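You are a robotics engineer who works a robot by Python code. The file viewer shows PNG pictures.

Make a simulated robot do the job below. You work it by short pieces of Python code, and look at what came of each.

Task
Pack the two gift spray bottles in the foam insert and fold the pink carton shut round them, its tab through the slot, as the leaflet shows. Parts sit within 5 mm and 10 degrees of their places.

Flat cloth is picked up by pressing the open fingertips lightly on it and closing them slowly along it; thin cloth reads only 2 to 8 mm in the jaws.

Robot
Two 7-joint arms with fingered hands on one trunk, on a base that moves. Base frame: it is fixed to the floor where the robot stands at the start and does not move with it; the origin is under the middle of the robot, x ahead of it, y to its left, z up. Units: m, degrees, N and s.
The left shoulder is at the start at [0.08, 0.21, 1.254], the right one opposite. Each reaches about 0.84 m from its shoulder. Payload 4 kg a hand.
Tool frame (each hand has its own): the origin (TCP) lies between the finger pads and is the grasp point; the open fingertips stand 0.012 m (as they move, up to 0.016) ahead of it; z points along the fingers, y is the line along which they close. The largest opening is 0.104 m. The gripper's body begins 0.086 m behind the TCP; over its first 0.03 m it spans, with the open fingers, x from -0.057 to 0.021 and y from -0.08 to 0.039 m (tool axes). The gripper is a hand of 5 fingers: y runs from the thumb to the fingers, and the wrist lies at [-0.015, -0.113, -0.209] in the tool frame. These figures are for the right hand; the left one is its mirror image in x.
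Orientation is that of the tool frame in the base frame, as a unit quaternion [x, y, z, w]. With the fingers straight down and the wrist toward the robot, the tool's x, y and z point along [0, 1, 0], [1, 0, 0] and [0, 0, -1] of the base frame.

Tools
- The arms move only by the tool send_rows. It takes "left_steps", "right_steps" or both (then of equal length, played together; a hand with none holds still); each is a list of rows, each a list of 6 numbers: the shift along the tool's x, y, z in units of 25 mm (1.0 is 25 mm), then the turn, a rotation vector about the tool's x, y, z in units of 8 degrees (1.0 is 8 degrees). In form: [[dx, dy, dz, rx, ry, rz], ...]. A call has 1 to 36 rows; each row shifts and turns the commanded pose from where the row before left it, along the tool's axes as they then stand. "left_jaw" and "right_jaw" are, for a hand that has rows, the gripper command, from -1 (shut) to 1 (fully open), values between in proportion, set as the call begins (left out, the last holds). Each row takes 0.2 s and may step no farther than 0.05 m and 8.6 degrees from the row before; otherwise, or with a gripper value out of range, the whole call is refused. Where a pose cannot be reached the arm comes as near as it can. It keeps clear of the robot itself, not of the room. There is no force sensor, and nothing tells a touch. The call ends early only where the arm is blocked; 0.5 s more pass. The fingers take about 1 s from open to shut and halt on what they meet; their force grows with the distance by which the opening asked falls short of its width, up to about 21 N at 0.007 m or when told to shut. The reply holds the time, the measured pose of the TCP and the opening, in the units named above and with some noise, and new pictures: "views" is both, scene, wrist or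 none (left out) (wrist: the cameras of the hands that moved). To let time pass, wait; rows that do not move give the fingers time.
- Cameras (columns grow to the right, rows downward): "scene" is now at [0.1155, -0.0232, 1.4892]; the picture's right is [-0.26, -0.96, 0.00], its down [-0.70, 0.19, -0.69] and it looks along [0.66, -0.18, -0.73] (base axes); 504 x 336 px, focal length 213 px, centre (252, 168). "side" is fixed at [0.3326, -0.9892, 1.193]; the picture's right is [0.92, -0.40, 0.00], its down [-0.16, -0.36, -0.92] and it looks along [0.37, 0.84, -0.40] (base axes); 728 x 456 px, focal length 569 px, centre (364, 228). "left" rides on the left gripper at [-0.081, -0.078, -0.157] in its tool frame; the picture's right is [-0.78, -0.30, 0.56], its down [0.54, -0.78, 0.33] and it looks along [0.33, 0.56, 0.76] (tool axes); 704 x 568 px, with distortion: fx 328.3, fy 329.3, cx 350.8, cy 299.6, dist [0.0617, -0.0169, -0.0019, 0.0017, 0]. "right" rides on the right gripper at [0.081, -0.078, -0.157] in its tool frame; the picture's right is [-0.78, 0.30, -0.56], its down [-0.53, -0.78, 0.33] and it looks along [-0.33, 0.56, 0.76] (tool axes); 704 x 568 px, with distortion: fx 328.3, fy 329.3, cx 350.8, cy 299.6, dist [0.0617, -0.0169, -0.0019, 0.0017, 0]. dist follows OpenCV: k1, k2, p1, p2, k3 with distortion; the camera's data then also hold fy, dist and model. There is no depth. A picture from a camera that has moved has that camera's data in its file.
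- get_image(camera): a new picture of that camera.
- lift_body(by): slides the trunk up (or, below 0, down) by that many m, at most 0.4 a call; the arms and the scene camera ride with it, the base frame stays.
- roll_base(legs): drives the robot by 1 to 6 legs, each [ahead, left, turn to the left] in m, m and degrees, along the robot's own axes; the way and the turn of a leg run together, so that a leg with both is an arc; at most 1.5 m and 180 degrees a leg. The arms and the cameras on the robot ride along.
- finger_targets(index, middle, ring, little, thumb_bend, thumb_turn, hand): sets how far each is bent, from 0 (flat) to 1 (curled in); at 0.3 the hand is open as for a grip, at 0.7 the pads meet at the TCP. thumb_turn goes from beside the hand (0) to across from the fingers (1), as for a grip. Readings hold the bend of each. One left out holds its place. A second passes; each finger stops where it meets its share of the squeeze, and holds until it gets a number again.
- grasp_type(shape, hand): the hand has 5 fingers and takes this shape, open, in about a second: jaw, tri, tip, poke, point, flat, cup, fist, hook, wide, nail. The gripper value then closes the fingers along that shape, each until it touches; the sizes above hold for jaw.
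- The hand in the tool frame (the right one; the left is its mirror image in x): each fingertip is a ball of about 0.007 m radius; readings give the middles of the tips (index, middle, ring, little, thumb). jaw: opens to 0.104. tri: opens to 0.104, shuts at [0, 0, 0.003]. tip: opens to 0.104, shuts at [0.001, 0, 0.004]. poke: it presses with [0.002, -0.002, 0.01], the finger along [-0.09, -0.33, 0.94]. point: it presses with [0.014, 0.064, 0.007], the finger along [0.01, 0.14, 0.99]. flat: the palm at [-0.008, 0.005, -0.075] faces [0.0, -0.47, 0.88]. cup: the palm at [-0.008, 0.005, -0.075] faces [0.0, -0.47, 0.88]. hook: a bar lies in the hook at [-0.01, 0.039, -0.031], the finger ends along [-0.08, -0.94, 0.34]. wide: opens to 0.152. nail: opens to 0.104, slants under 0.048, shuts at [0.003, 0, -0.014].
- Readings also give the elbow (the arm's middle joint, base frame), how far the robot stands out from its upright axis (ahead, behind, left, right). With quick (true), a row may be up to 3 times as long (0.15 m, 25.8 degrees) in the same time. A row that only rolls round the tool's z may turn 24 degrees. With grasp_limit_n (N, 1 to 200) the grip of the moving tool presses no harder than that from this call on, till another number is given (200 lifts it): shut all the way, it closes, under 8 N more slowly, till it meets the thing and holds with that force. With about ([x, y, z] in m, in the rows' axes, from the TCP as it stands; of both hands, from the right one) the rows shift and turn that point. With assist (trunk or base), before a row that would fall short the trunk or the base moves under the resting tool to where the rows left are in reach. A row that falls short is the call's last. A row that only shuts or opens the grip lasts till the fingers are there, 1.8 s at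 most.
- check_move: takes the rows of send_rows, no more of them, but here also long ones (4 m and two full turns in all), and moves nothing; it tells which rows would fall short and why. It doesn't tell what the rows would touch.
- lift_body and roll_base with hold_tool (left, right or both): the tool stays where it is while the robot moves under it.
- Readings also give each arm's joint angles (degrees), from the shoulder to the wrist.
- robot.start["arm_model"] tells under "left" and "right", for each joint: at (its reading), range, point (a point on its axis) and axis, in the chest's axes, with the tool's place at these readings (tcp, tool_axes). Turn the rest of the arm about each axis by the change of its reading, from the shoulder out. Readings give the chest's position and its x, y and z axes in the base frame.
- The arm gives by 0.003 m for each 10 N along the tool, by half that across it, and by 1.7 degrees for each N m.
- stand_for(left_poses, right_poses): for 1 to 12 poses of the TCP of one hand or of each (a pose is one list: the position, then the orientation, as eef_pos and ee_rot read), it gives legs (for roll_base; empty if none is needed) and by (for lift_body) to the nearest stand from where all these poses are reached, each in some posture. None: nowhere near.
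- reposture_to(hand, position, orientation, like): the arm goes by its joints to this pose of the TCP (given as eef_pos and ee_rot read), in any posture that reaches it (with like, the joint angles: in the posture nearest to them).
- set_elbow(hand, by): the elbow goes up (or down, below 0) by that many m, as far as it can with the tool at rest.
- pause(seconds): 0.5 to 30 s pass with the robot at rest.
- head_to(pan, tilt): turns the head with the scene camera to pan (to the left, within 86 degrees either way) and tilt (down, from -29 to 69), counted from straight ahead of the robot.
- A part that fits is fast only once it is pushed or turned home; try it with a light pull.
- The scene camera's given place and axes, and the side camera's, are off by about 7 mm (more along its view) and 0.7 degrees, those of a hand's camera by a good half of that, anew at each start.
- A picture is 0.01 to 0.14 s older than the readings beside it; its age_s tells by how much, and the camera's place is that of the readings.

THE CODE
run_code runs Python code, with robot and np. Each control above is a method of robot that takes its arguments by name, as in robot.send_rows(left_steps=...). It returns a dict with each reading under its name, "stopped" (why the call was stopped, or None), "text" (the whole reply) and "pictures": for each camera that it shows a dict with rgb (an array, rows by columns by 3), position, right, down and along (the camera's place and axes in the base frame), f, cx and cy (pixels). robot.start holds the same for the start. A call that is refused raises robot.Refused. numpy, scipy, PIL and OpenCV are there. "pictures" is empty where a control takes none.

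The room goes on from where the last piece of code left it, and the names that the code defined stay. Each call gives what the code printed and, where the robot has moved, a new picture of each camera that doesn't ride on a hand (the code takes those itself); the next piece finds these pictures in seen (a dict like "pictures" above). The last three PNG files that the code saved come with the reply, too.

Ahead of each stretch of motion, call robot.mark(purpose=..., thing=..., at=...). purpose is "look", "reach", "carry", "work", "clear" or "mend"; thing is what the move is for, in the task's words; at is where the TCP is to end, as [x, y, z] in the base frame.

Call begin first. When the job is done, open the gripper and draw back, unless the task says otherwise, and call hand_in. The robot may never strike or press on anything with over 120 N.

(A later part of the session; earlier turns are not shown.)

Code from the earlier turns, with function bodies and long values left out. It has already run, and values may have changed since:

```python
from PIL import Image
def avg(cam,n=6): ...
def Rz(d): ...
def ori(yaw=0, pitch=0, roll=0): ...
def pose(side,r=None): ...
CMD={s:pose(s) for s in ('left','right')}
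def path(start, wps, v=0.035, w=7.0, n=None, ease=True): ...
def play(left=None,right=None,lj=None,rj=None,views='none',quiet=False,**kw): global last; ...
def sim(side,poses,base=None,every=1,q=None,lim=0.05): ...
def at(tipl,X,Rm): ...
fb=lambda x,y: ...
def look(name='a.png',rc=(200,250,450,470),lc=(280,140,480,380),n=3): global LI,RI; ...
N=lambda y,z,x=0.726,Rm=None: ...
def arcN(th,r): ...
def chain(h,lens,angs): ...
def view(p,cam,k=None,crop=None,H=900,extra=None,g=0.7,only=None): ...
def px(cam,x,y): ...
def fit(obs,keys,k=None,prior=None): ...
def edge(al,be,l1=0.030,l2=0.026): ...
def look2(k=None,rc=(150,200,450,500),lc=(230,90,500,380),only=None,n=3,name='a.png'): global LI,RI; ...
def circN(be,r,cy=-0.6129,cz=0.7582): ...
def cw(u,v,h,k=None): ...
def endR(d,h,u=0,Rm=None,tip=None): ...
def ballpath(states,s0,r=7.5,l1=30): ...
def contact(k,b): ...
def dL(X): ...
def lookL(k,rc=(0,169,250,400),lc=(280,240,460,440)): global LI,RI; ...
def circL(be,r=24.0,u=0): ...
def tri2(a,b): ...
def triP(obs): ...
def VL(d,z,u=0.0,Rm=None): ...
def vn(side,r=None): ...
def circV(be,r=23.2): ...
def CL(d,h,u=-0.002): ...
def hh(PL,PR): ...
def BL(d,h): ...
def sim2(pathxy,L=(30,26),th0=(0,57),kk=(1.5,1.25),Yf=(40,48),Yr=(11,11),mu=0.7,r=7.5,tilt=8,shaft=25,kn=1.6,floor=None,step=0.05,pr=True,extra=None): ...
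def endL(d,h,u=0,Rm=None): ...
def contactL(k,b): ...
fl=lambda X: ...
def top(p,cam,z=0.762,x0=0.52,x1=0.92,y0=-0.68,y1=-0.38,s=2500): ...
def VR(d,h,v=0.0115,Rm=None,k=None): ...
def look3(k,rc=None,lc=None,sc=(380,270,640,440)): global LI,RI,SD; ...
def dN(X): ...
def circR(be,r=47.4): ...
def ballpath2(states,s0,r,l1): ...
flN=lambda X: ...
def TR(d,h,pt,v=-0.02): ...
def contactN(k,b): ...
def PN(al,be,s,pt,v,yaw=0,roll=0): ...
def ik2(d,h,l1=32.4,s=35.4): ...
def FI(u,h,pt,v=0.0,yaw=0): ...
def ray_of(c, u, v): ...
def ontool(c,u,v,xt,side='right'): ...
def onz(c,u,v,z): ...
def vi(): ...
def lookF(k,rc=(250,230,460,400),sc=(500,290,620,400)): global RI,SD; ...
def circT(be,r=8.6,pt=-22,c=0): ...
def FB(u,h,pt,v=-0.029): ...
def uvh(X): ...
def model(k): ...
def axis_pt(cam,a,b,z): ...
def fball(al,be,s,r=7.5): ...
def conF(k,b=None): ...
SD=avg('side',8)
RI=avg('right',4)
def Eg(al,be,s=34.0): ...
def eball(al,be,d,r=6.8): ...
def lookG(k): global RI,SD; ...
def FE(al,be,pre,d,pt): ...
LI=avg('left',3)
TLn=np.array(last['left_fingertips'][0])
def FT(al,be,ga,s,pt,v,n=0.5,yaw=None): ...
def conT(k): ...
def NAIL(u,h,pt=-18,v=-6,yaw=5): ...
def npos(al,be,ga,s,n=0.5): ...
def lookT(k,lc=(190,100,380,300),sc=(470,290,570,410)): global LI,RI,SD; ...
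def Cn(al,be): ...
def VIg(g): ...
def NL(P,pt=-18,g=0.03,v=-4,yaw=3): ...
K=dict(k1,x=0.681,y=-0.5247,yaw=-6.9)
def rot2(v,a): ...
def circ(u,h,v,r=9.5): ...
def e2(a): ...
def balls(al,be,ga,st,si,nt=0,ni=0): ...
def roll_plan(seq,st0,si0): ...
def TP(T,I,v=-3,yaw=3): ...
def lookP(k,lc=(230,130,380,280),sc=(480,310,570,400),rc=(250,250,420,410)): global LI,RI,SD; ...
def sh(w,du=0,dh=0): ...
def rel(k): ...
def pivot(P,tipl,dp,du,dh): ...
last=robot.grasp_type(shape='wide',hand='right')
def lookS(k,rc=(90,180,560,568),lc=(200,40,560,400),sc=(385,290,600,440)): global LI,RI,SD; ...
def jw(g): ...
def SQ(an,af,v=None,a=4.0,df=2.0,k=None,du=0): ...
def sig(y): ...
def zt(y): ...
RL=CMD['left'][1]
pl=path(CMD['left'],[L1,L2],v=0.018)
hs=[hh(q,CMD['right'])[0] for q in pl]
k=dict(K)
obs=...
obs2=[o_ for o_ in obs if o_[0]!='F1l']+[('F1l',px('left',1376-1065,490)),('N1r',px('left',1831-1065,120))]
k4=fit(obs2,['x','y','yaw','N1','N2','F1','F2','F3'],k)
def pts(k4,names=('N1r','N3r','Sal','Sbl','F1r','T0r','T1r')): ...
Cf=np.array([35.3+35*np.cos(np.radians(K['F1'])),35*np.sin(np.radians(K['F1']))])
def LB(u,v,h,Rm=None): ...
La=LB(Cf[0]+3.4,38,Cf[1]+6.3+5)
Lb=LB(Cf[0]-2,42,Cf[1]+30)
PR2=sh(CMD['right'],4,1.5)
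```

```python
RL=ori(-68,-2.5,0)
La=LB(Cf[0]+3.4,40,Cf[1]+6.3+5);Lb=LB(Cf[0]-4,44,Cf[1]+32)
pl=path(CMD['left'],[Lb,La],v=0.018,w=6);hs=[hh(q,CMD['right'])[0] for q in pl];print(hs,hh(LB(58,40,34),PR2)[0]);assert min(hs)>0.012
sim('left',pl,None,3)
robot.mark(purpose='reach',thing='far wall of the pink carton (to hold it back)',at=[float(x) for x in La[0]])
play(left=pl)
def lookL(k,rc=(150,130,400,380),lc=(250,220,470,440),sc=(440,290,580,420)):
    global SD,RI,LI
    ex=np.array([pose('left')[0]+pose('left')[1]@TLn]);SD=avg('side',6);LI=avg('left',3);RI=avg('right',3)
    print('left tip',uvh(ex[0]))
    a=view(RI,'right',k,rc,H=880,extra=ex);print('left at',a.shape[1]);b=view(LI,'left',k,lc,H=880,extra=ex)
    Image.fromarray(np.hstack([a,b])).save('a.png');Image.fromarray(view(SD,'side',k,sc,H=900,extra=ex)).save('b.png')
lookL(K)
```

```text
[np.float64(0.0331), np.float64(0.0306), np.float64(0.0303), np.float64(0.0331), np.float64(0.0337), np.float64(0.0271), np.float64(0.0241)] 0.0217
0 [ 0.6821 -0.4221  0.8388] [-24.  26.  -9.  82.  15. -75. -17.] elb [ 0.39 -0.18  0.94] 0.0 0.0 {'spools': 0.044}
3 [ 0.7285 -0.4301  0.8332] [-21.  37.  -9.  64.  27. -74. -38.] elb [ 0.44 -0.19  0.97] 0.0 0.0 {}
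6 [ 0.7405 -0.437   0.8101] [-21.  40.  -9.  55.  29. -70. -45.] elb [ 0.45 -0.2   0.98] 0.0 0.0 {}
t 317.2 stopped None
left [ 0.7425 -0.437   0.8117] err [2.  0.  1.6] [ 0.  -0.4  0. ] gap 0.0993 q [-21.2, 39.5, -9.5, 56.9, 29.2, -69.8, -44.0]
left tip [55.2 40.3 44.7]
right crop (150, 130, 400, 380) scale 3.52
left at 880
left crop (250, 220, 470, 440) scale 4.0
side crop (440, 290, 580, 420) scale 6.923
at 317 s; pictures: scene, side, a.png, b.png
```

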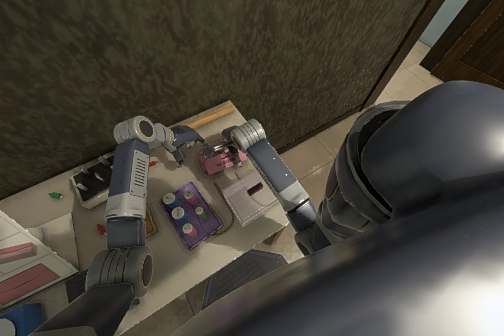

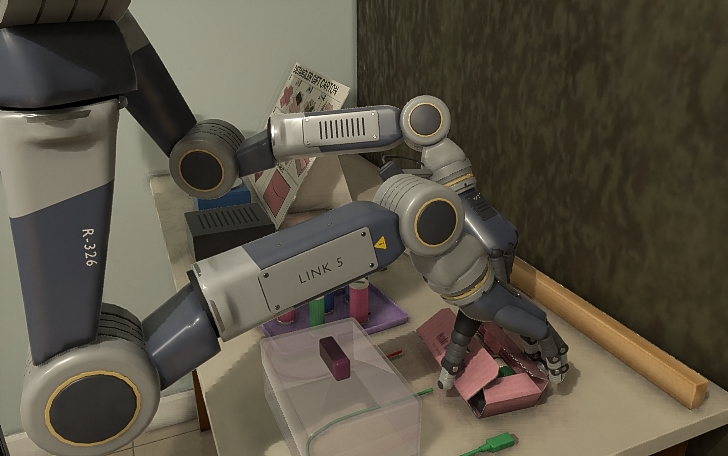

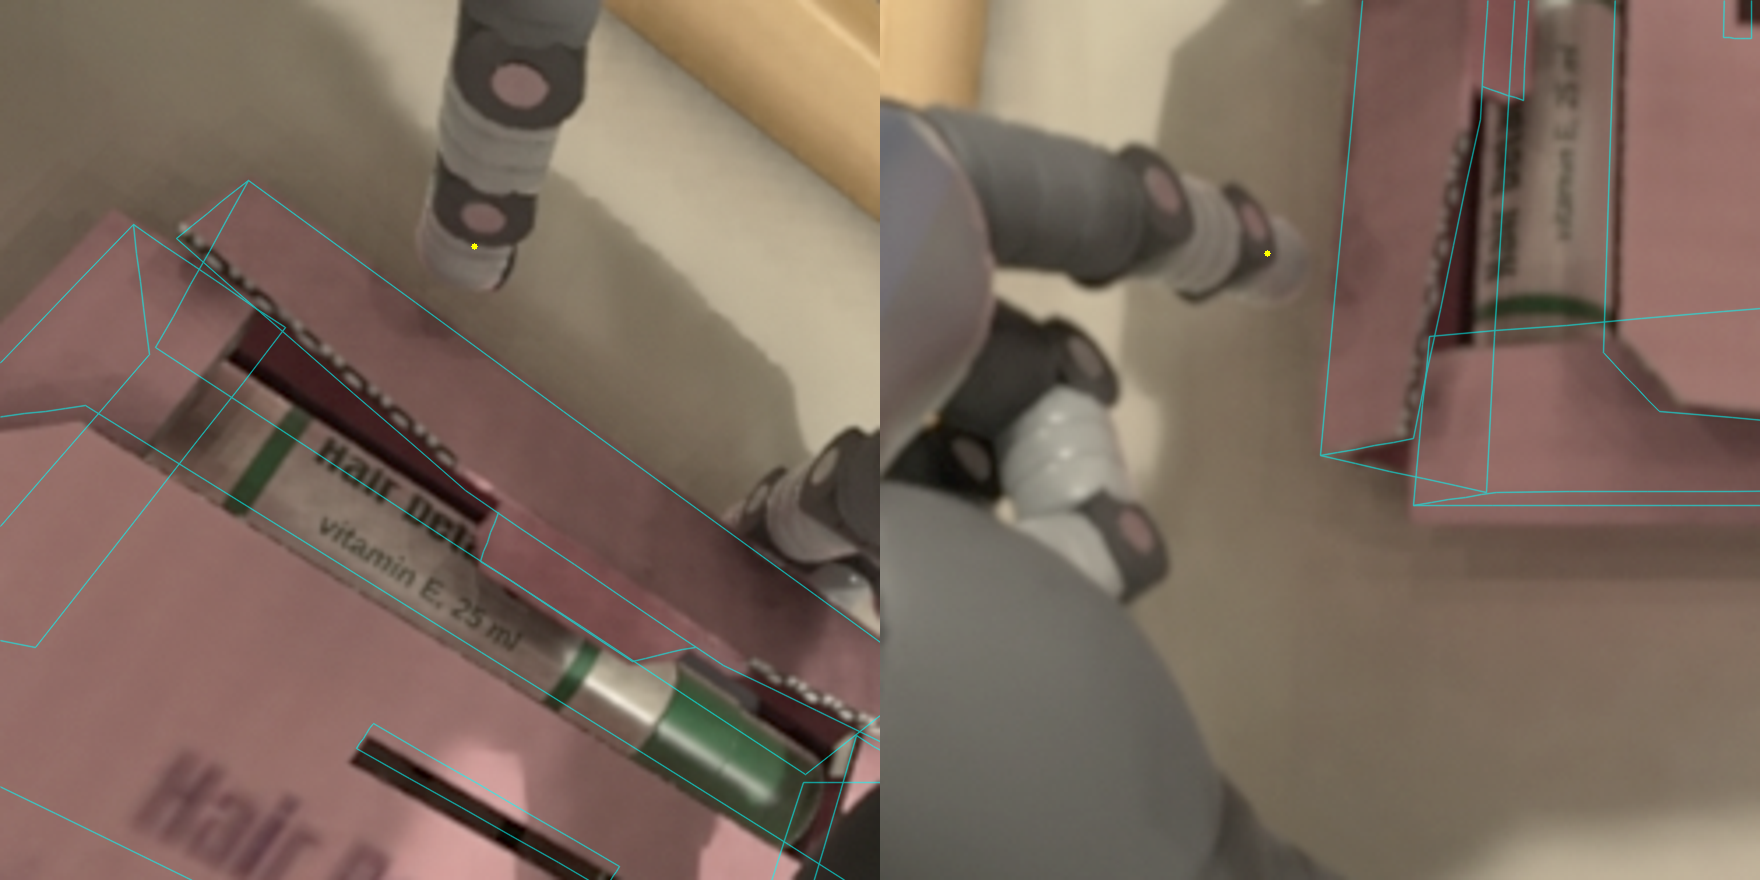

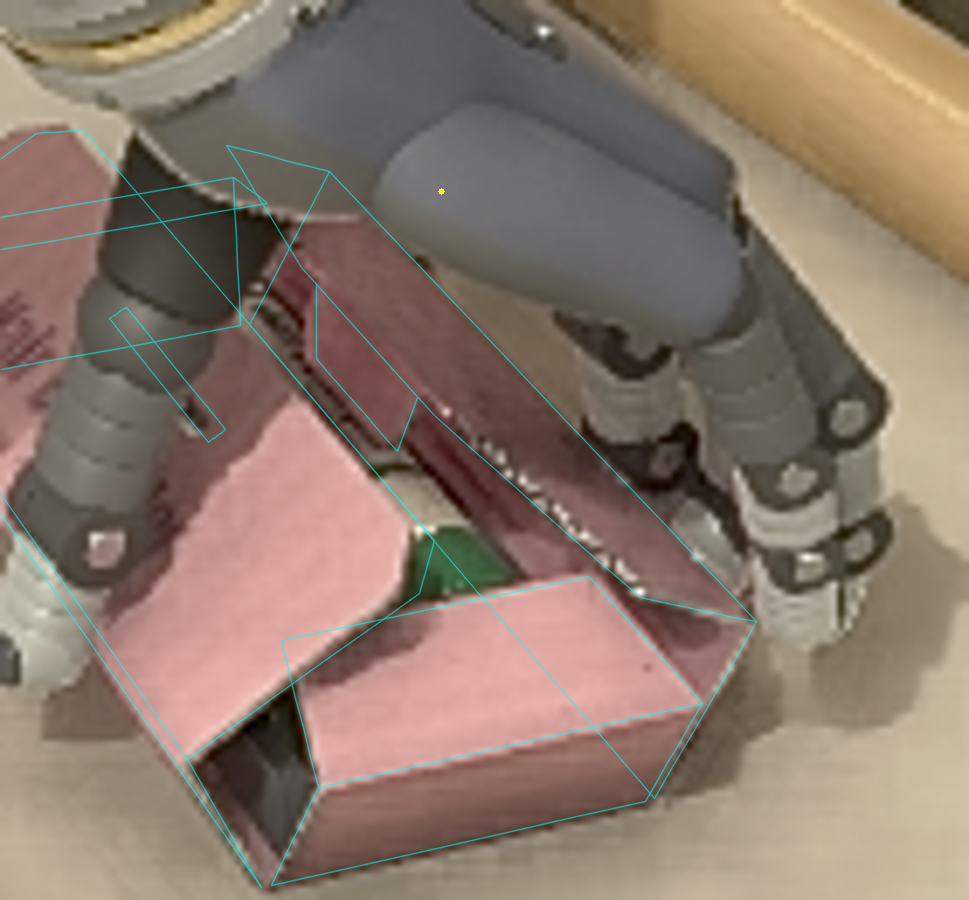

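```python
L1=LB(51.8,40,36.2);L2=LB(57.0,40,32.8)
robot.mark(purpose='work',thing='near wall and slotted lid of the pink carton',at=[float(x) for x in PR2[0]])
PR2=sh(CMD['right'],5,1.5)
pl=path(CMD['left'],[L1],n=2)+path(L1,[L2],n=3);pr=[CMD['right']]*2+path(CMD['right'],[PR2],n=3)
play(left=pl,right=pr)
print(last['right_bend'])
k=dict(K);k.update(N1=71,F1=58);lookS(k,rc=(90,130,560,568),lc=(260,100,600,440))
```

```text
t 319.0 stopped None
left [ 0.743  -0.436   0.7996] err [-1.3  1.5 -0.2] [ 0.  -0.4  0. ] gap 0.0993 q [-21.3, 39.7, -9.4, 54.6, 29.6, -67.9, -45.2]
right [ 0.6887 -0.562   0.7902] err [-0.2 -1.1 -0.4] [0. 0. 0.] gap 0.0933 q [54.6, 4.4, -55.4, 100.3, -3.2, -68.3, 11.8]
[0.33, 0.34, 0.27, 0.4, 0.34, 0.98]
tips [array([ 61.3, -29.9,  23.6]), array([ 58.9, -47.2,  24. ]), array([ 69.3, -64.1,  29.7]), array([ 55.3, -78.4,  41.9]), array([-53.7, -36.2,  30.9])] gap 0.0933
right crop (90, 130, 560, 568) scale 2.009
left at 944
left crop (260, 100, 600, 440) scale 2.588
side crop (385, 290, 600, 440) scale 6.667
at 319 s; pictures: scene, side, a.png, b.png
```

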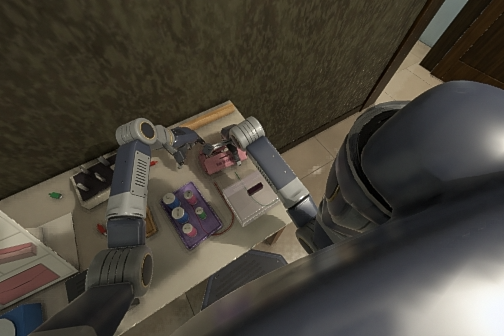

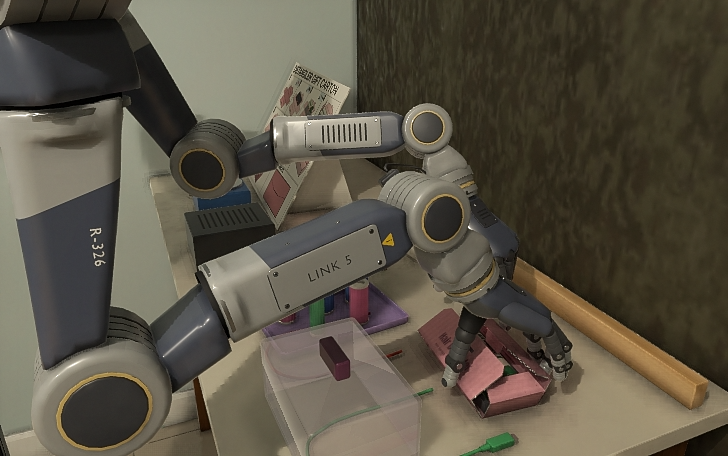

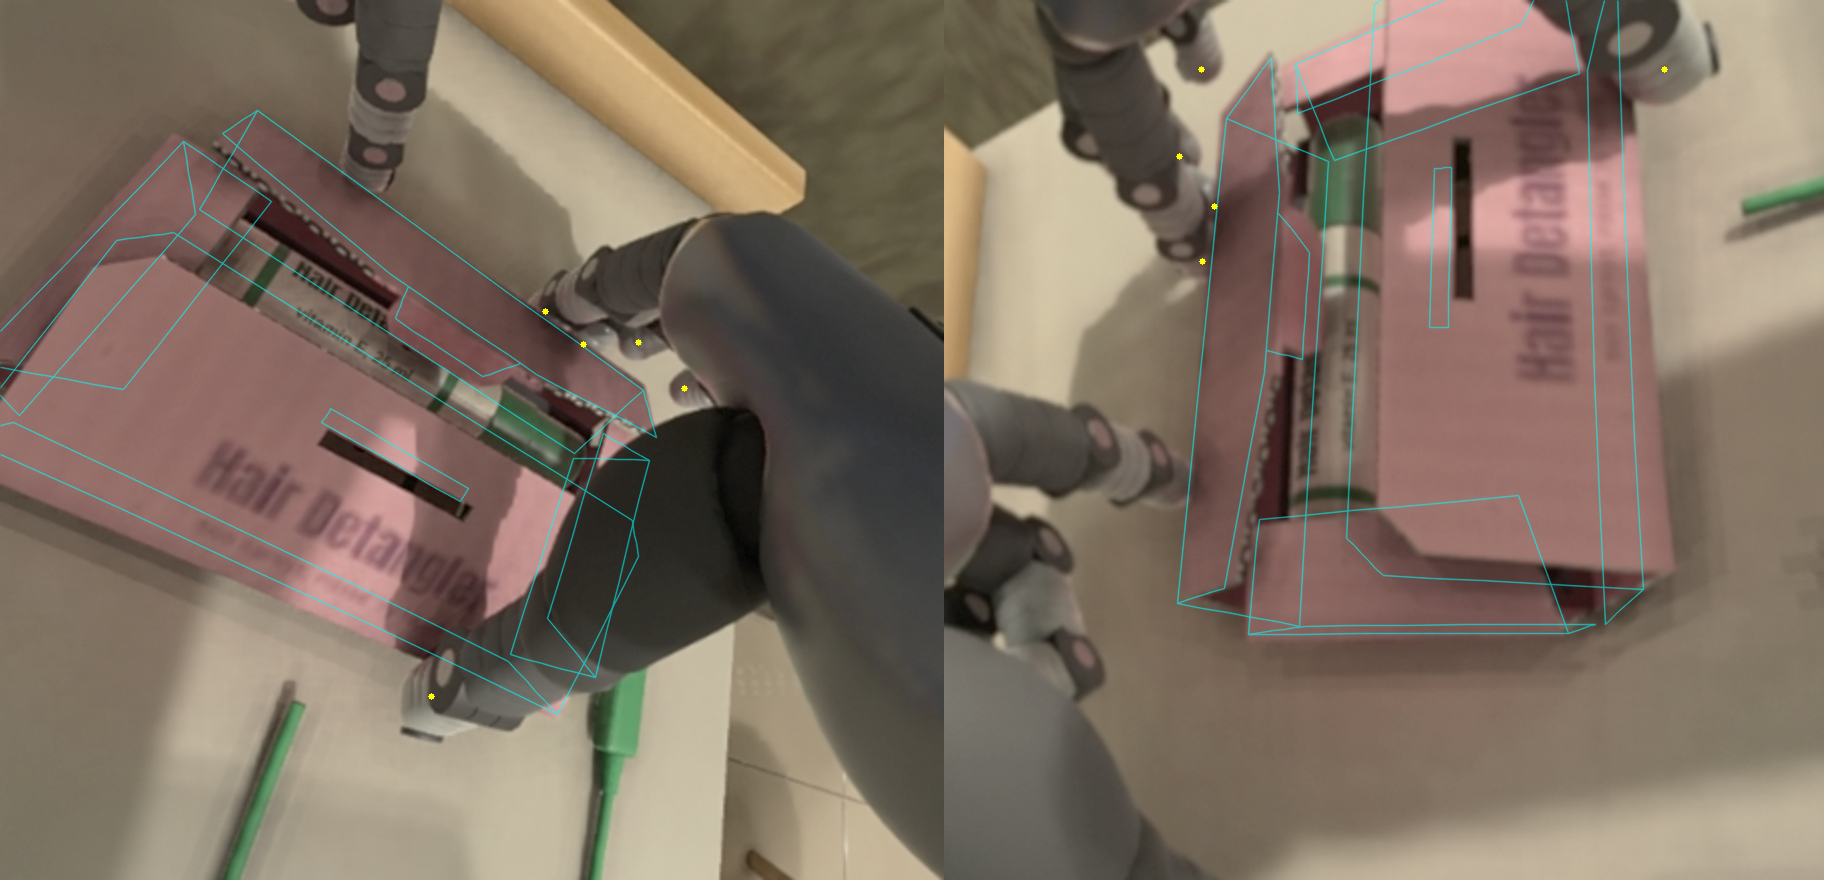

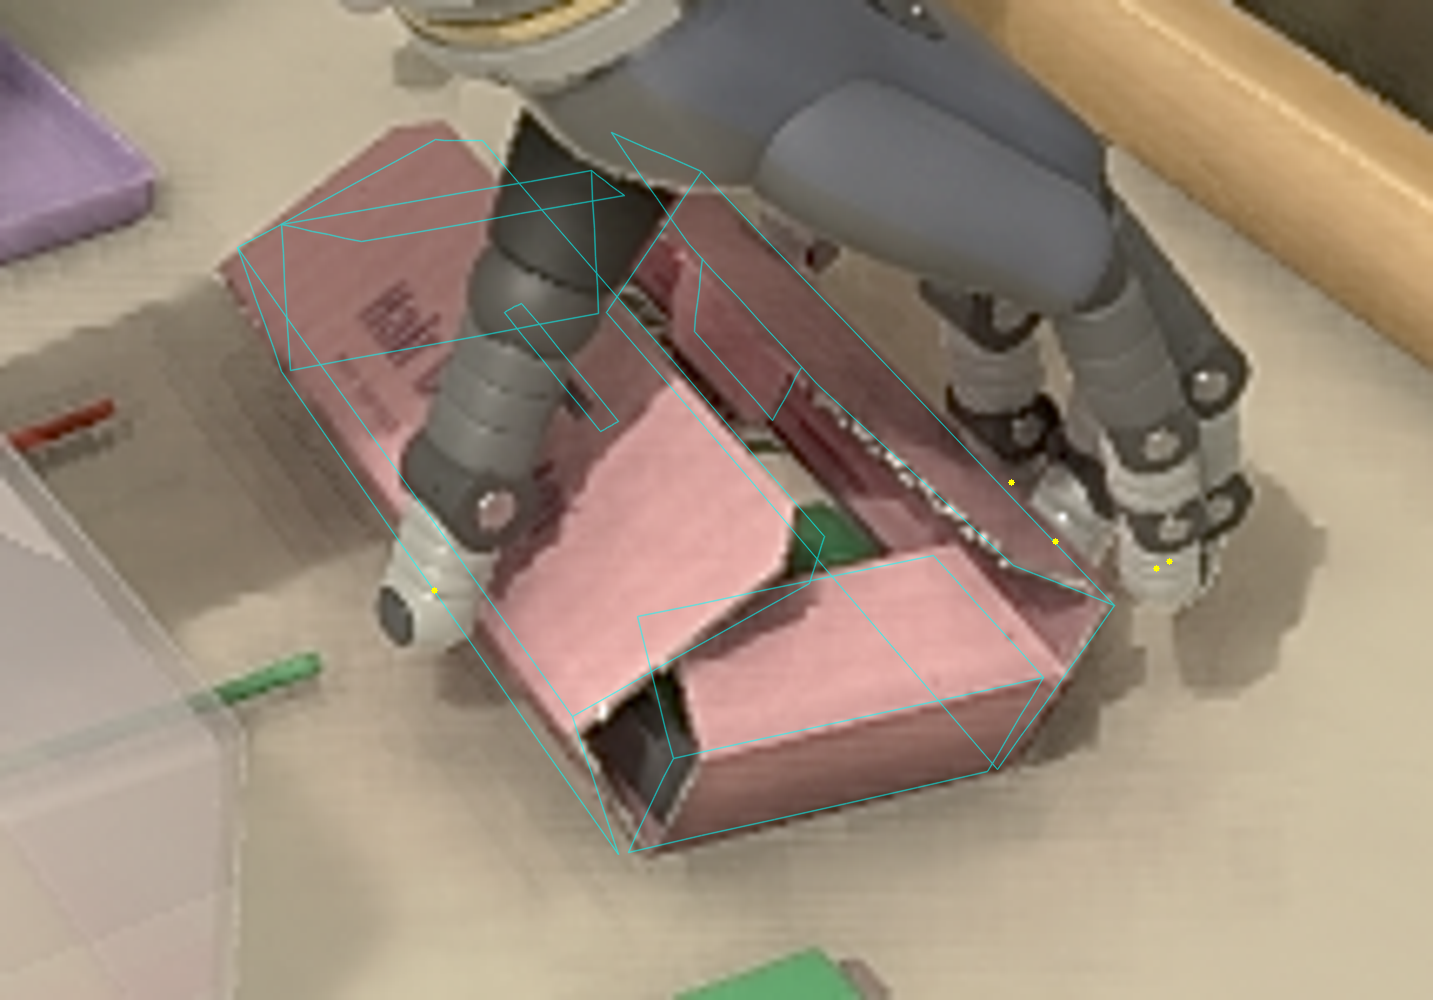

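```python
for yw in (-50,-58,-68):
    print(yw,[hh(LB(u,36,h,ori(yw,-2.5,0)),sh(CMD['right'],d,2))[0] for u,h,d in [(-15,62,0),(-10,39,0),(0,38,5),(6,37,9),(12,44,5)]])
RL0=RL;RL=ori(-60,-2.5,0)
L1=LB(62,42,52,RL0);L2=LB(30,42,72,ori(-65,-2.5,0));L3=LB(-14,37,66)
pl=path(CMD['left'],[L1,L2,L3],v=0.02,w=6);hs=[hh(q,CMD['right'])[0] for q in pl];print(hs);assert min(hs)>0.012
print([ (q[0]+q[1]@[0,-0.0585,0.002]).round(3) for q in (L3,LB(-10,37,39))])
sim('left',pl+[LB(-10,37,39)],None,3)
robot.mark(purpose='reach',thing='slotted lid of the pink carton',at=[float(x) for x in L3[0]])
play(left=pl)
k=dict(K);k.update(x=K['x']+0.003,yaw=-6);lookS(k,rc=(90,130,560,568),lc=(200,100,560,460))
```

```text
-50 [np.float64(0.0086), np.float64(0.0176), np.float64(0.0185), np.float64(0.0192), np.float64(0.02)]
-58 [np.float64(0.0148), np.float64(0.0255), np.float64(0.0271), np.float64(0.0279), np.float64(0.0239)]
-68 [np.float64(0.0226), np.float64(0.0353), np.float64(0.0376), np.float64(0.0366), np.float64(0.0321)]
[np.float64(0.0251), np.float64(0.0304), np.float64(0.0342), np.float64(0.0368), np.float64(0.0295), np.float64(0.0191), np.float64(0.0152)]
[array([ 0.637, -0.382,  0.834]), array([ 0.641, -0.382,  0.807])]
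0 [ 0.7485 -0.4369  0.8103] [-21.  41.  -9.  54.  30. -69. -45.] elb [ 0.46 -0.2   0.98] 0.0 0.0 {}
3 [ 0.7071 -0.4324  0.8389] [-22.  34. -10.  71.  25. -76. -35.] elb [ 0.43 -0.19  0.96] 0.0 0.0 {}
6 [ 0.6658 -0.4325  0.833 ] [-23.  26. -11.  81.  21. -76. -27.] elb [ 0.39 -0.18  0.94] 0.0 0.0 {'spools': 0.038}
7 [ 0.6698 -0.433   0.806 ] [-23.  25. -11.  77.  21. -71. -29.] elb [ 0.39 -0.18  0.94] 0.0 0.0 {'spools': 0.012}
t 320.9 stopped None
left [ 0.6654 -0.4328  0.8332] err [-0.4 -0.3  0.2] [ 0.1 -0.3  0.2] gap 0.0993 q [-23.5, 25.7, -11.3, 82.1, 20.1, -76.0, -26.5]
tips [array([ 61.3, -29.9,  23.7]), array([ 58.9, -47.2,  24.1]), array([ 69.3, -64.1,  29.8]), array([ 55.3, -78.4,  42. ]), array([-53.7, -36.2,  31. ])] gap 0.0933
right crop (90, 130, 560, 568) scale 2.009
left at 944
left crop (200, 100, 560, 460) scale 2.444
side crop (385, 290, 600, 440) scale 6.667
at 321 s; pictures: scene, side, a.png, b.png
```

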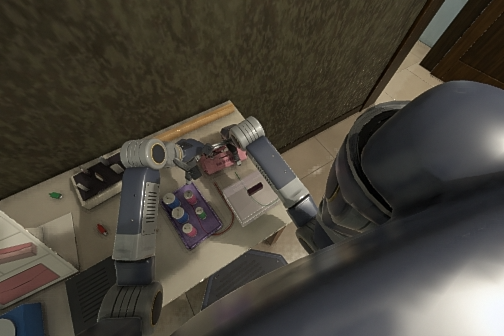

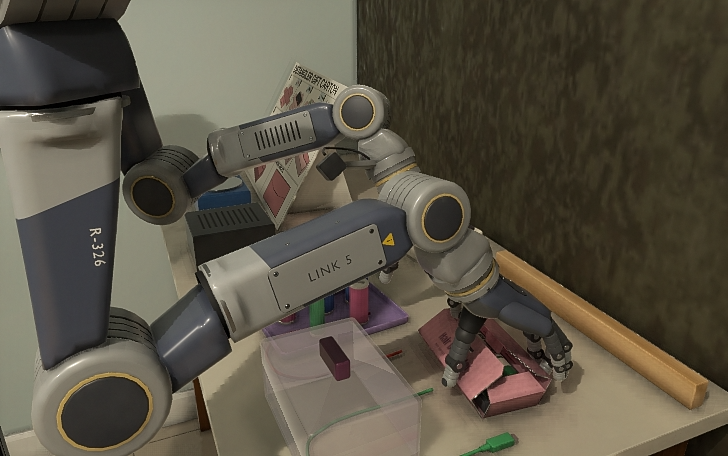

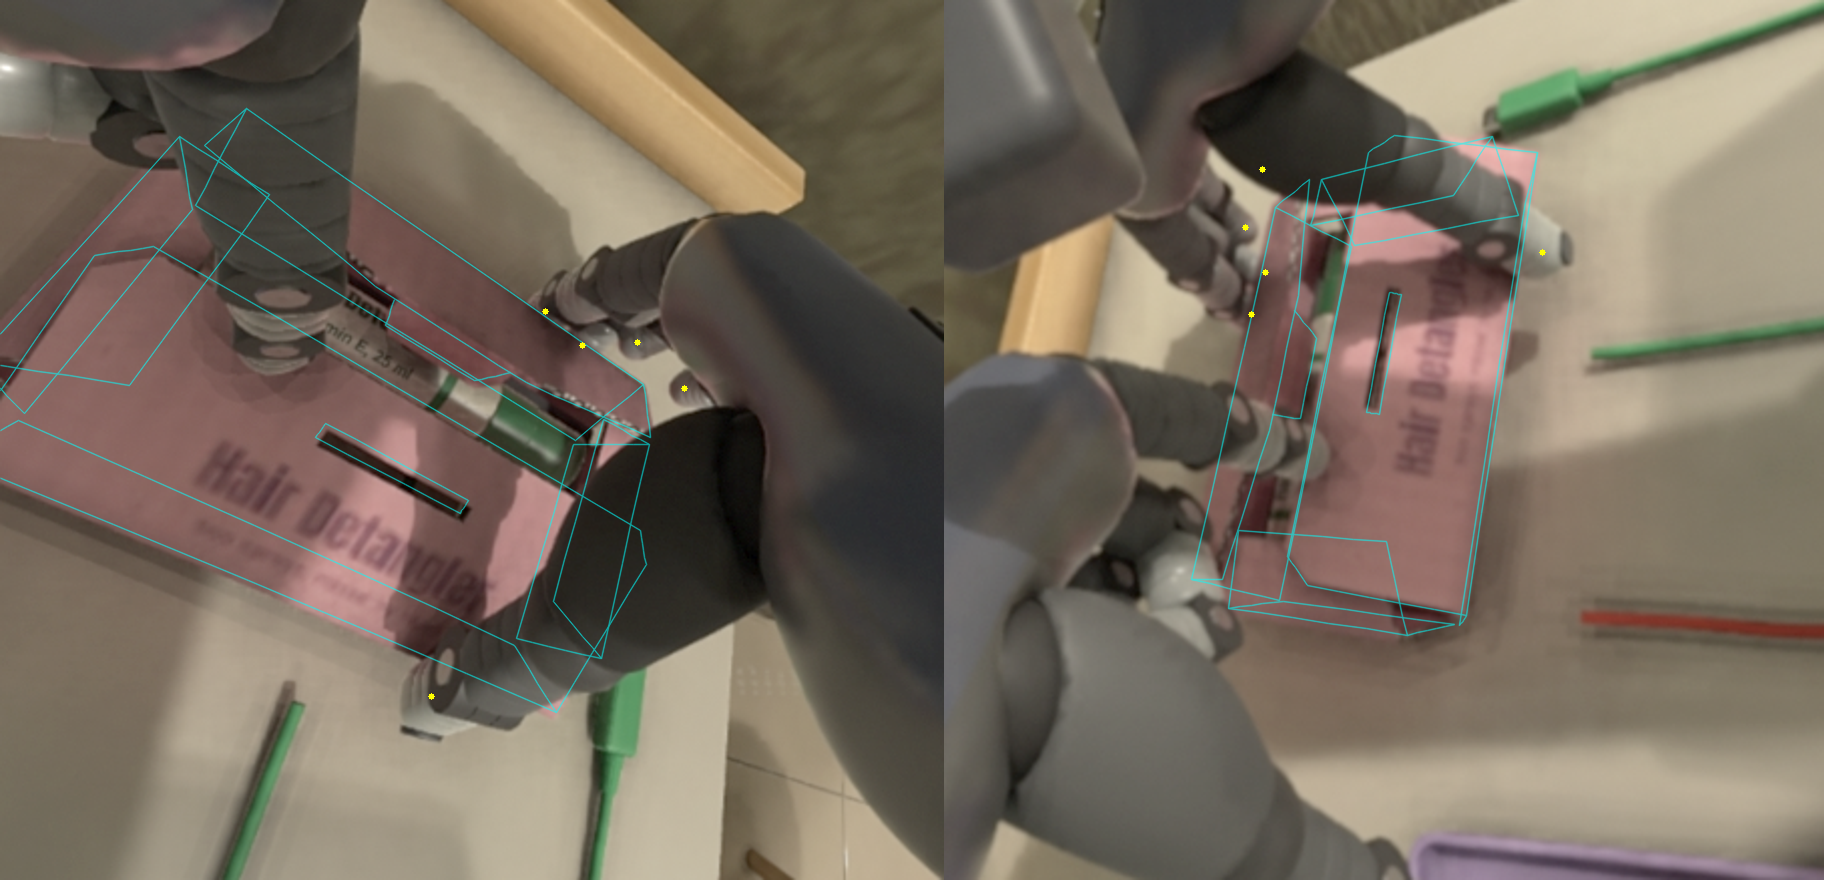

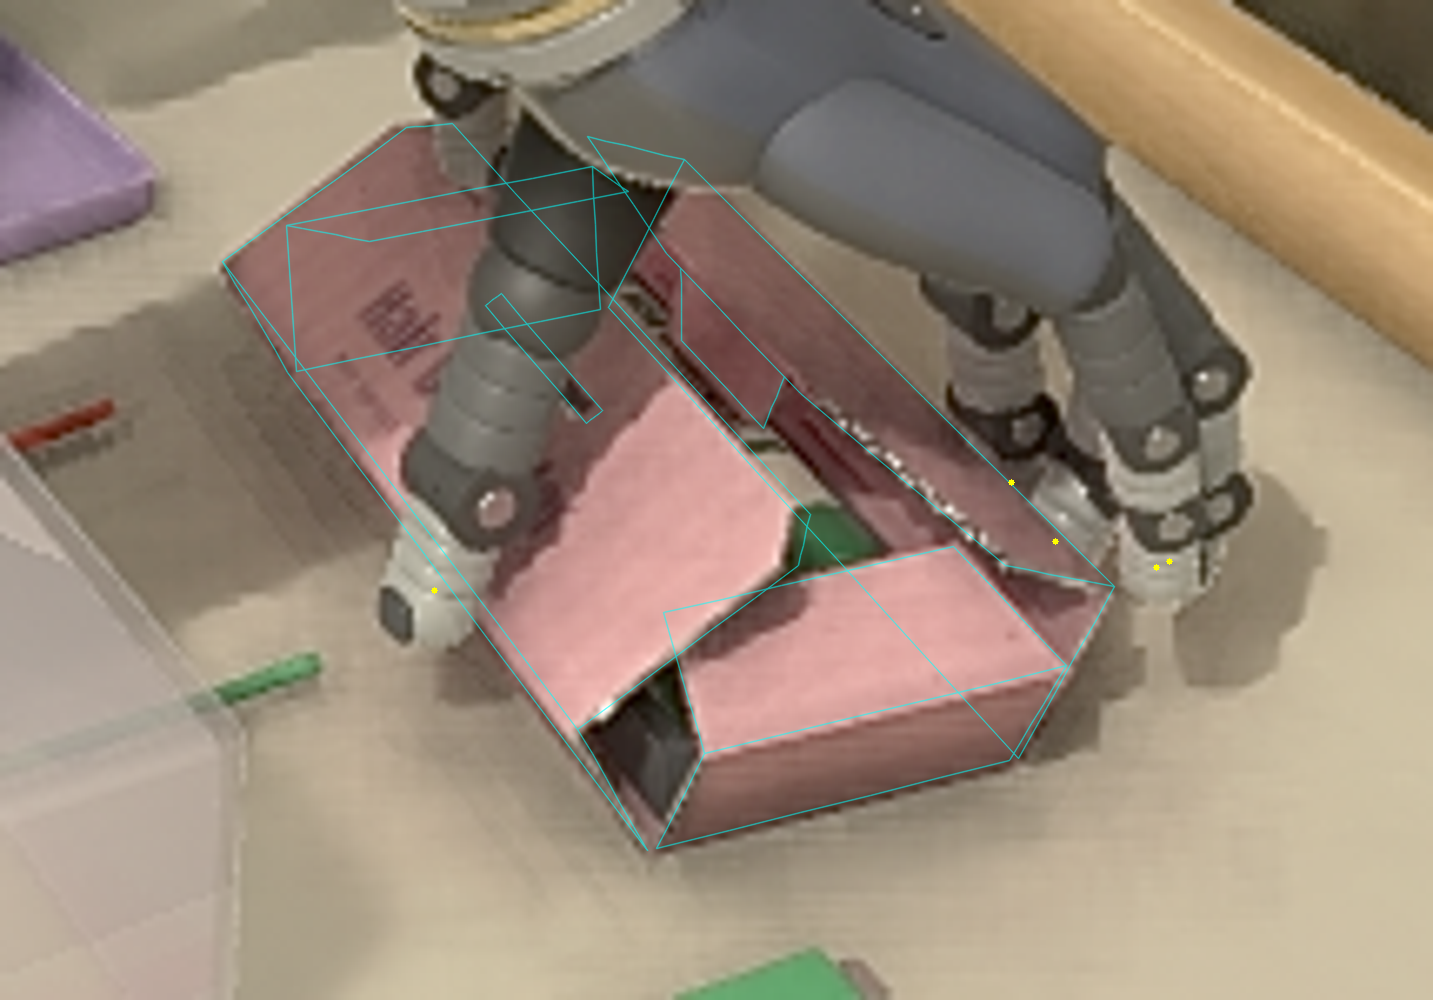

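```python
K.update(k)
L1=LB(-18,36,58);L2=LB(-15,36,49);L3=LB(-13,36,40)
pl=path(CMD['left'],[L1,L2,L3],v=0.005);hs=[hh(q,CMD['right'])[0] for q in pl];assert min(hs)>0.012
robot.mark(purpose='work',thing='slotted lid of the pink carton',at=[float(x) for x in L3[0]])
play(left=pl)
k=dict(K);k.update(x=K['x']-0.003,N1=69,N2=106,F1=60);lookS(k,rc=(90,130,560,568),lc=(200,60,560,420))
```

```text
t 322.5 stopped None
left [ 0.6692 -0.4328  0.8095] err [0.6 1.1 2.5] [-0.  -0.3  0. ] gap 0.0998 q [-23.4, 24.7, -11.3, 78.2, 20.6, -71.4, -28.3]
tips [array([ 57.4, -31.9,  23.8]), array([ 54.6, -49.2,  24.2]), array([ 64.5, -66.3,  29.9]), array([ 50.2, -80.2,  42.1]), array([-57.7, -35. ,  31.1])] gap 0.0933
right crop (90, 130, 560, 568) scale 2.009
left at 944
left crop (200, 60, 560, 420) scale 2.444
side crop (385, 290, 600, 440) scale 6.667
at 323 s; pictures: scene, side, a.png, b.png
```

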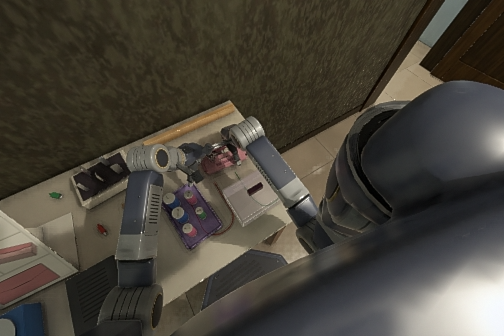

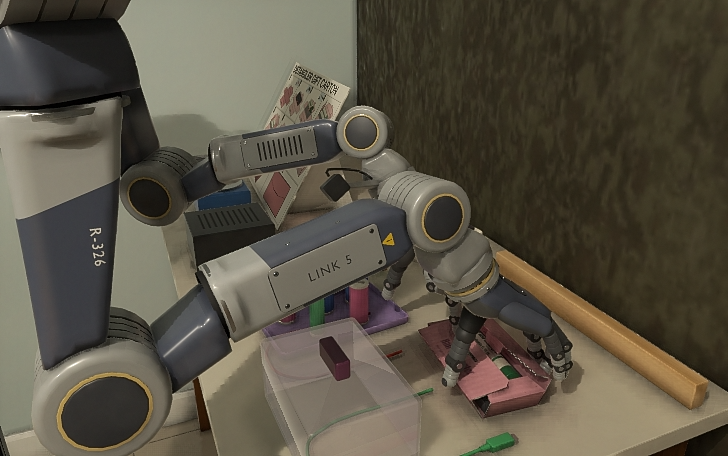

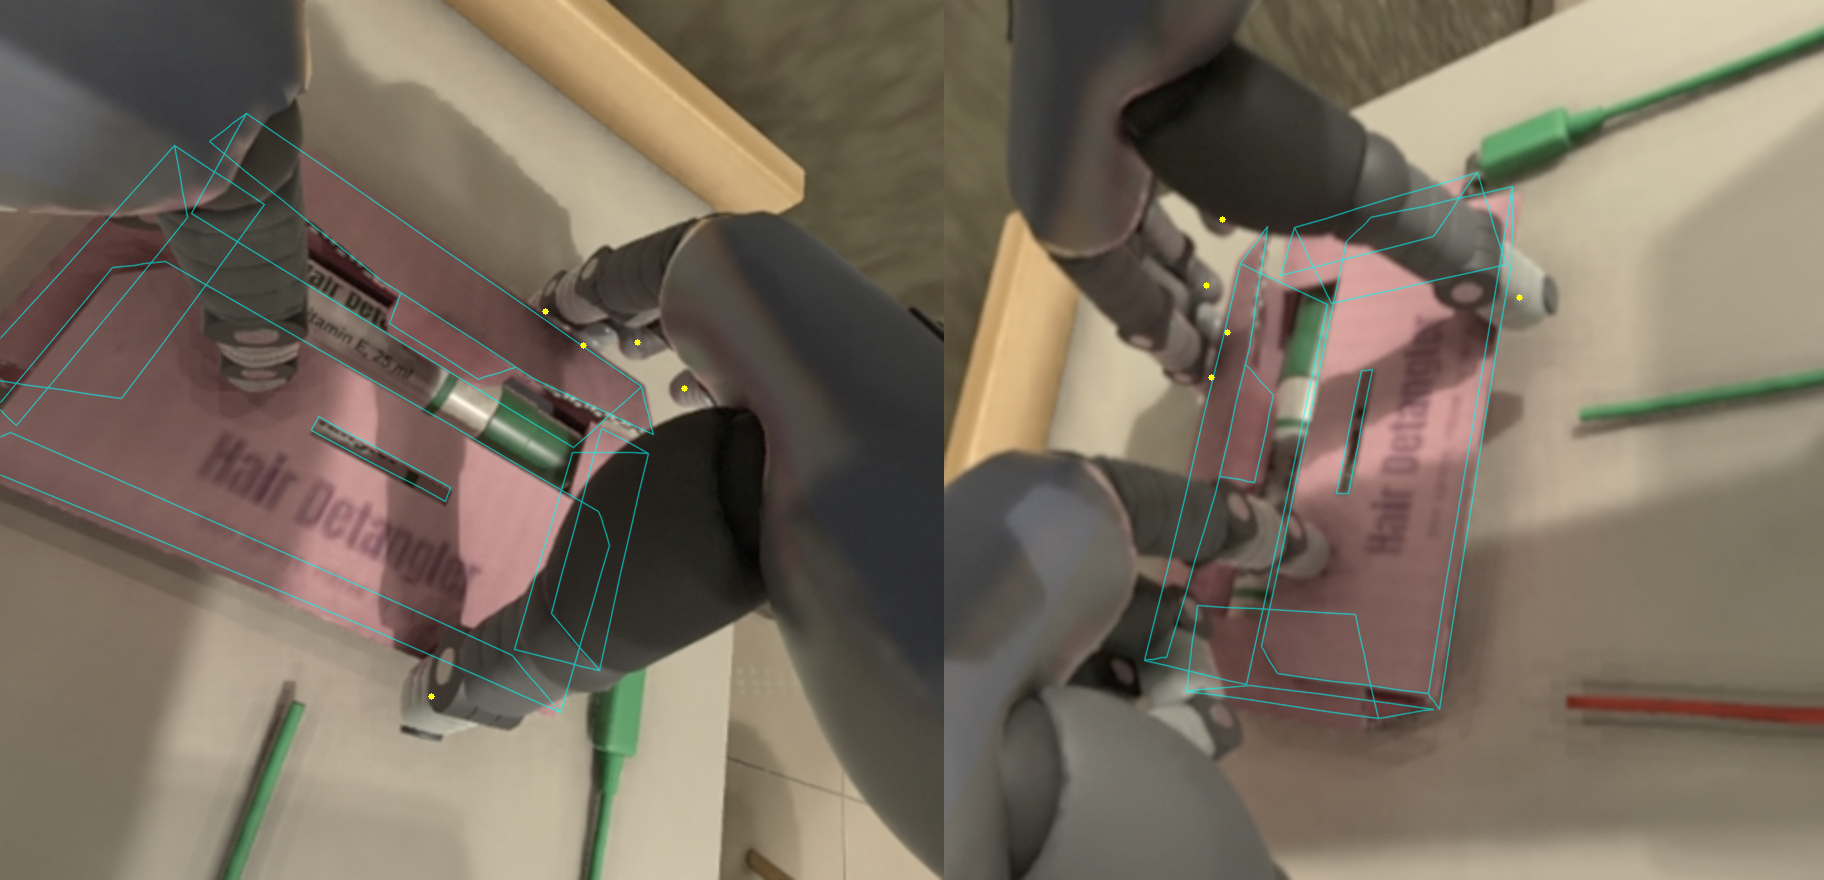

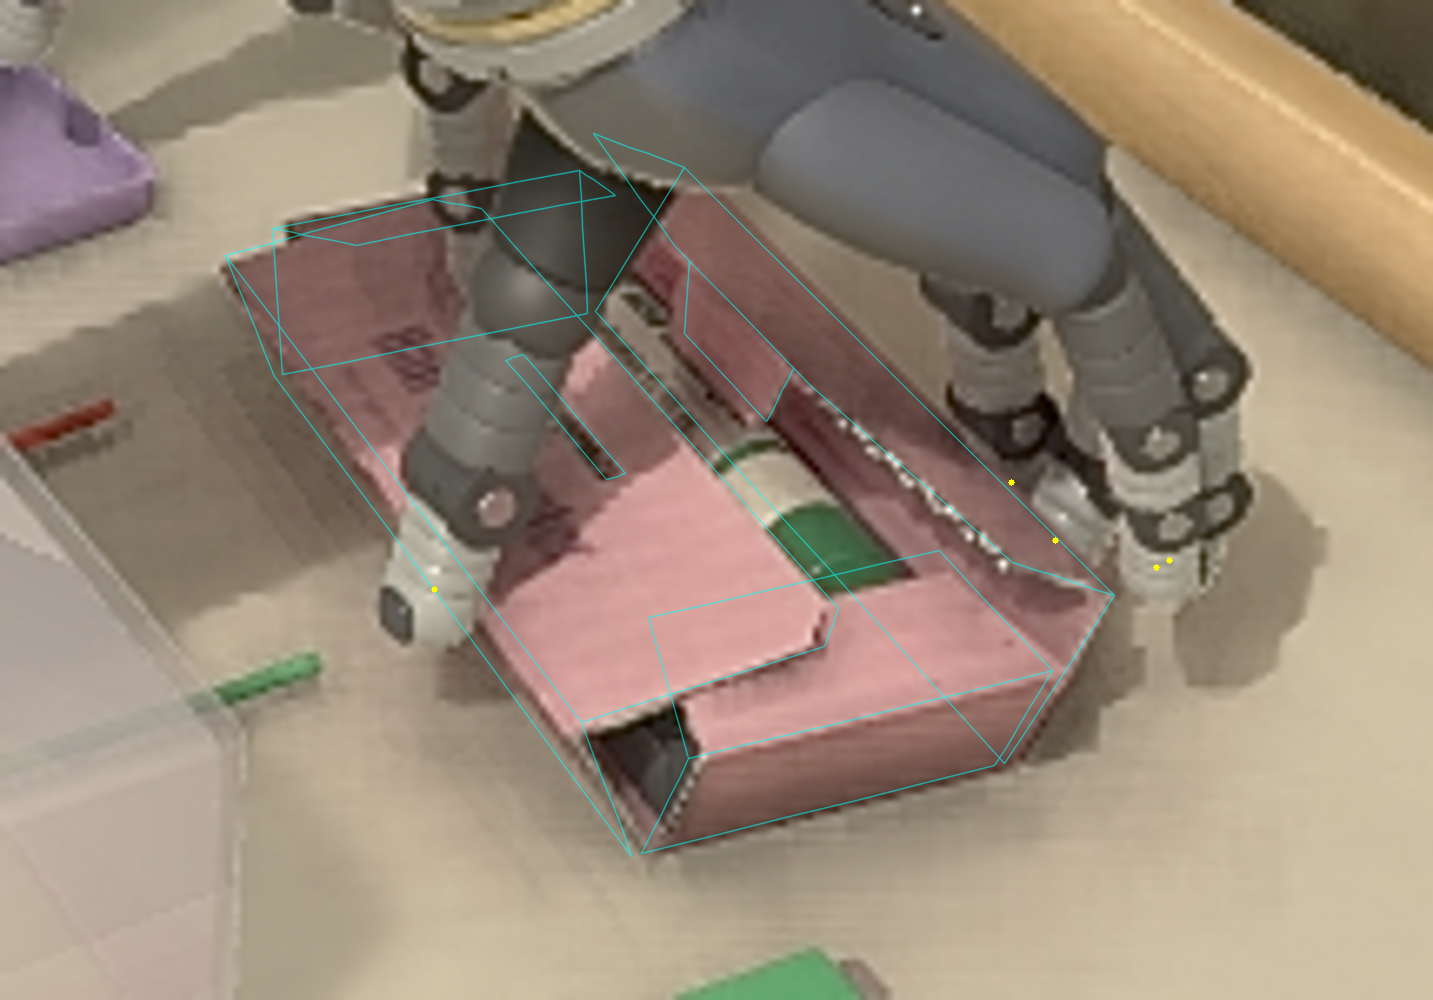

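```python
PR2=sh(CMD['right'],6.5,2.0);L4=LB(-3,36,40)
robot.mark(purpose='work',thing='near wall and slotted lid of the pink carton',at=[float(x) for x in PR2[0]])
pl=path(CMD['left'],[L4],n=3);pr=path(CMD['right'],[PR2],n=3);print(hh(L4,PR2)[0])
play(left=pl+[L4],right=pr+[PR2],rj=jw(0.094),grasp_limit_n=6)
k=dict(K);k.update(N1=80,N2=97,F1=63,F2=89);lookS(k,rc=(90,130,560,568),lc=(200,60,560,420))
```

```text
0.0281
t 323.8 stopped None
left [ 0.6787 -0.4349  0.8086] err [0.1 0.  1.6] [-0.  -0.3  0. ] gap 0.0998 q [-23.2, 26.5, -11.1, 75.6, 21.1, -70.8, -29.1]
right [ 0.694  -0.563   0.7922] err [-1.4 -1.4 -0.4] [-0.   0.3  0. ] gap 0.0897 q [53.4, 6.9, -55.5, 99.3, -2.1, -69.1, 13.5]
tips [array([ 55.3, -31.9,  26.5]), array([ 55.5, -49.2,  25.9]), array([ 55.8, -66.7,  30.2]), array([ 52.7, -81.4,  44.2]), array([-48.8, -37.1,  31. ])] gap 0.0897
right crop (90, 130, 560, 568) scale 2.009
left at 944
left crop (200, 60, 560, 420) scale 2.444
side crop (385, 290, 600, 440) scale 6.667
at 324 s; pictures: scene, side, a.png, b.png
```

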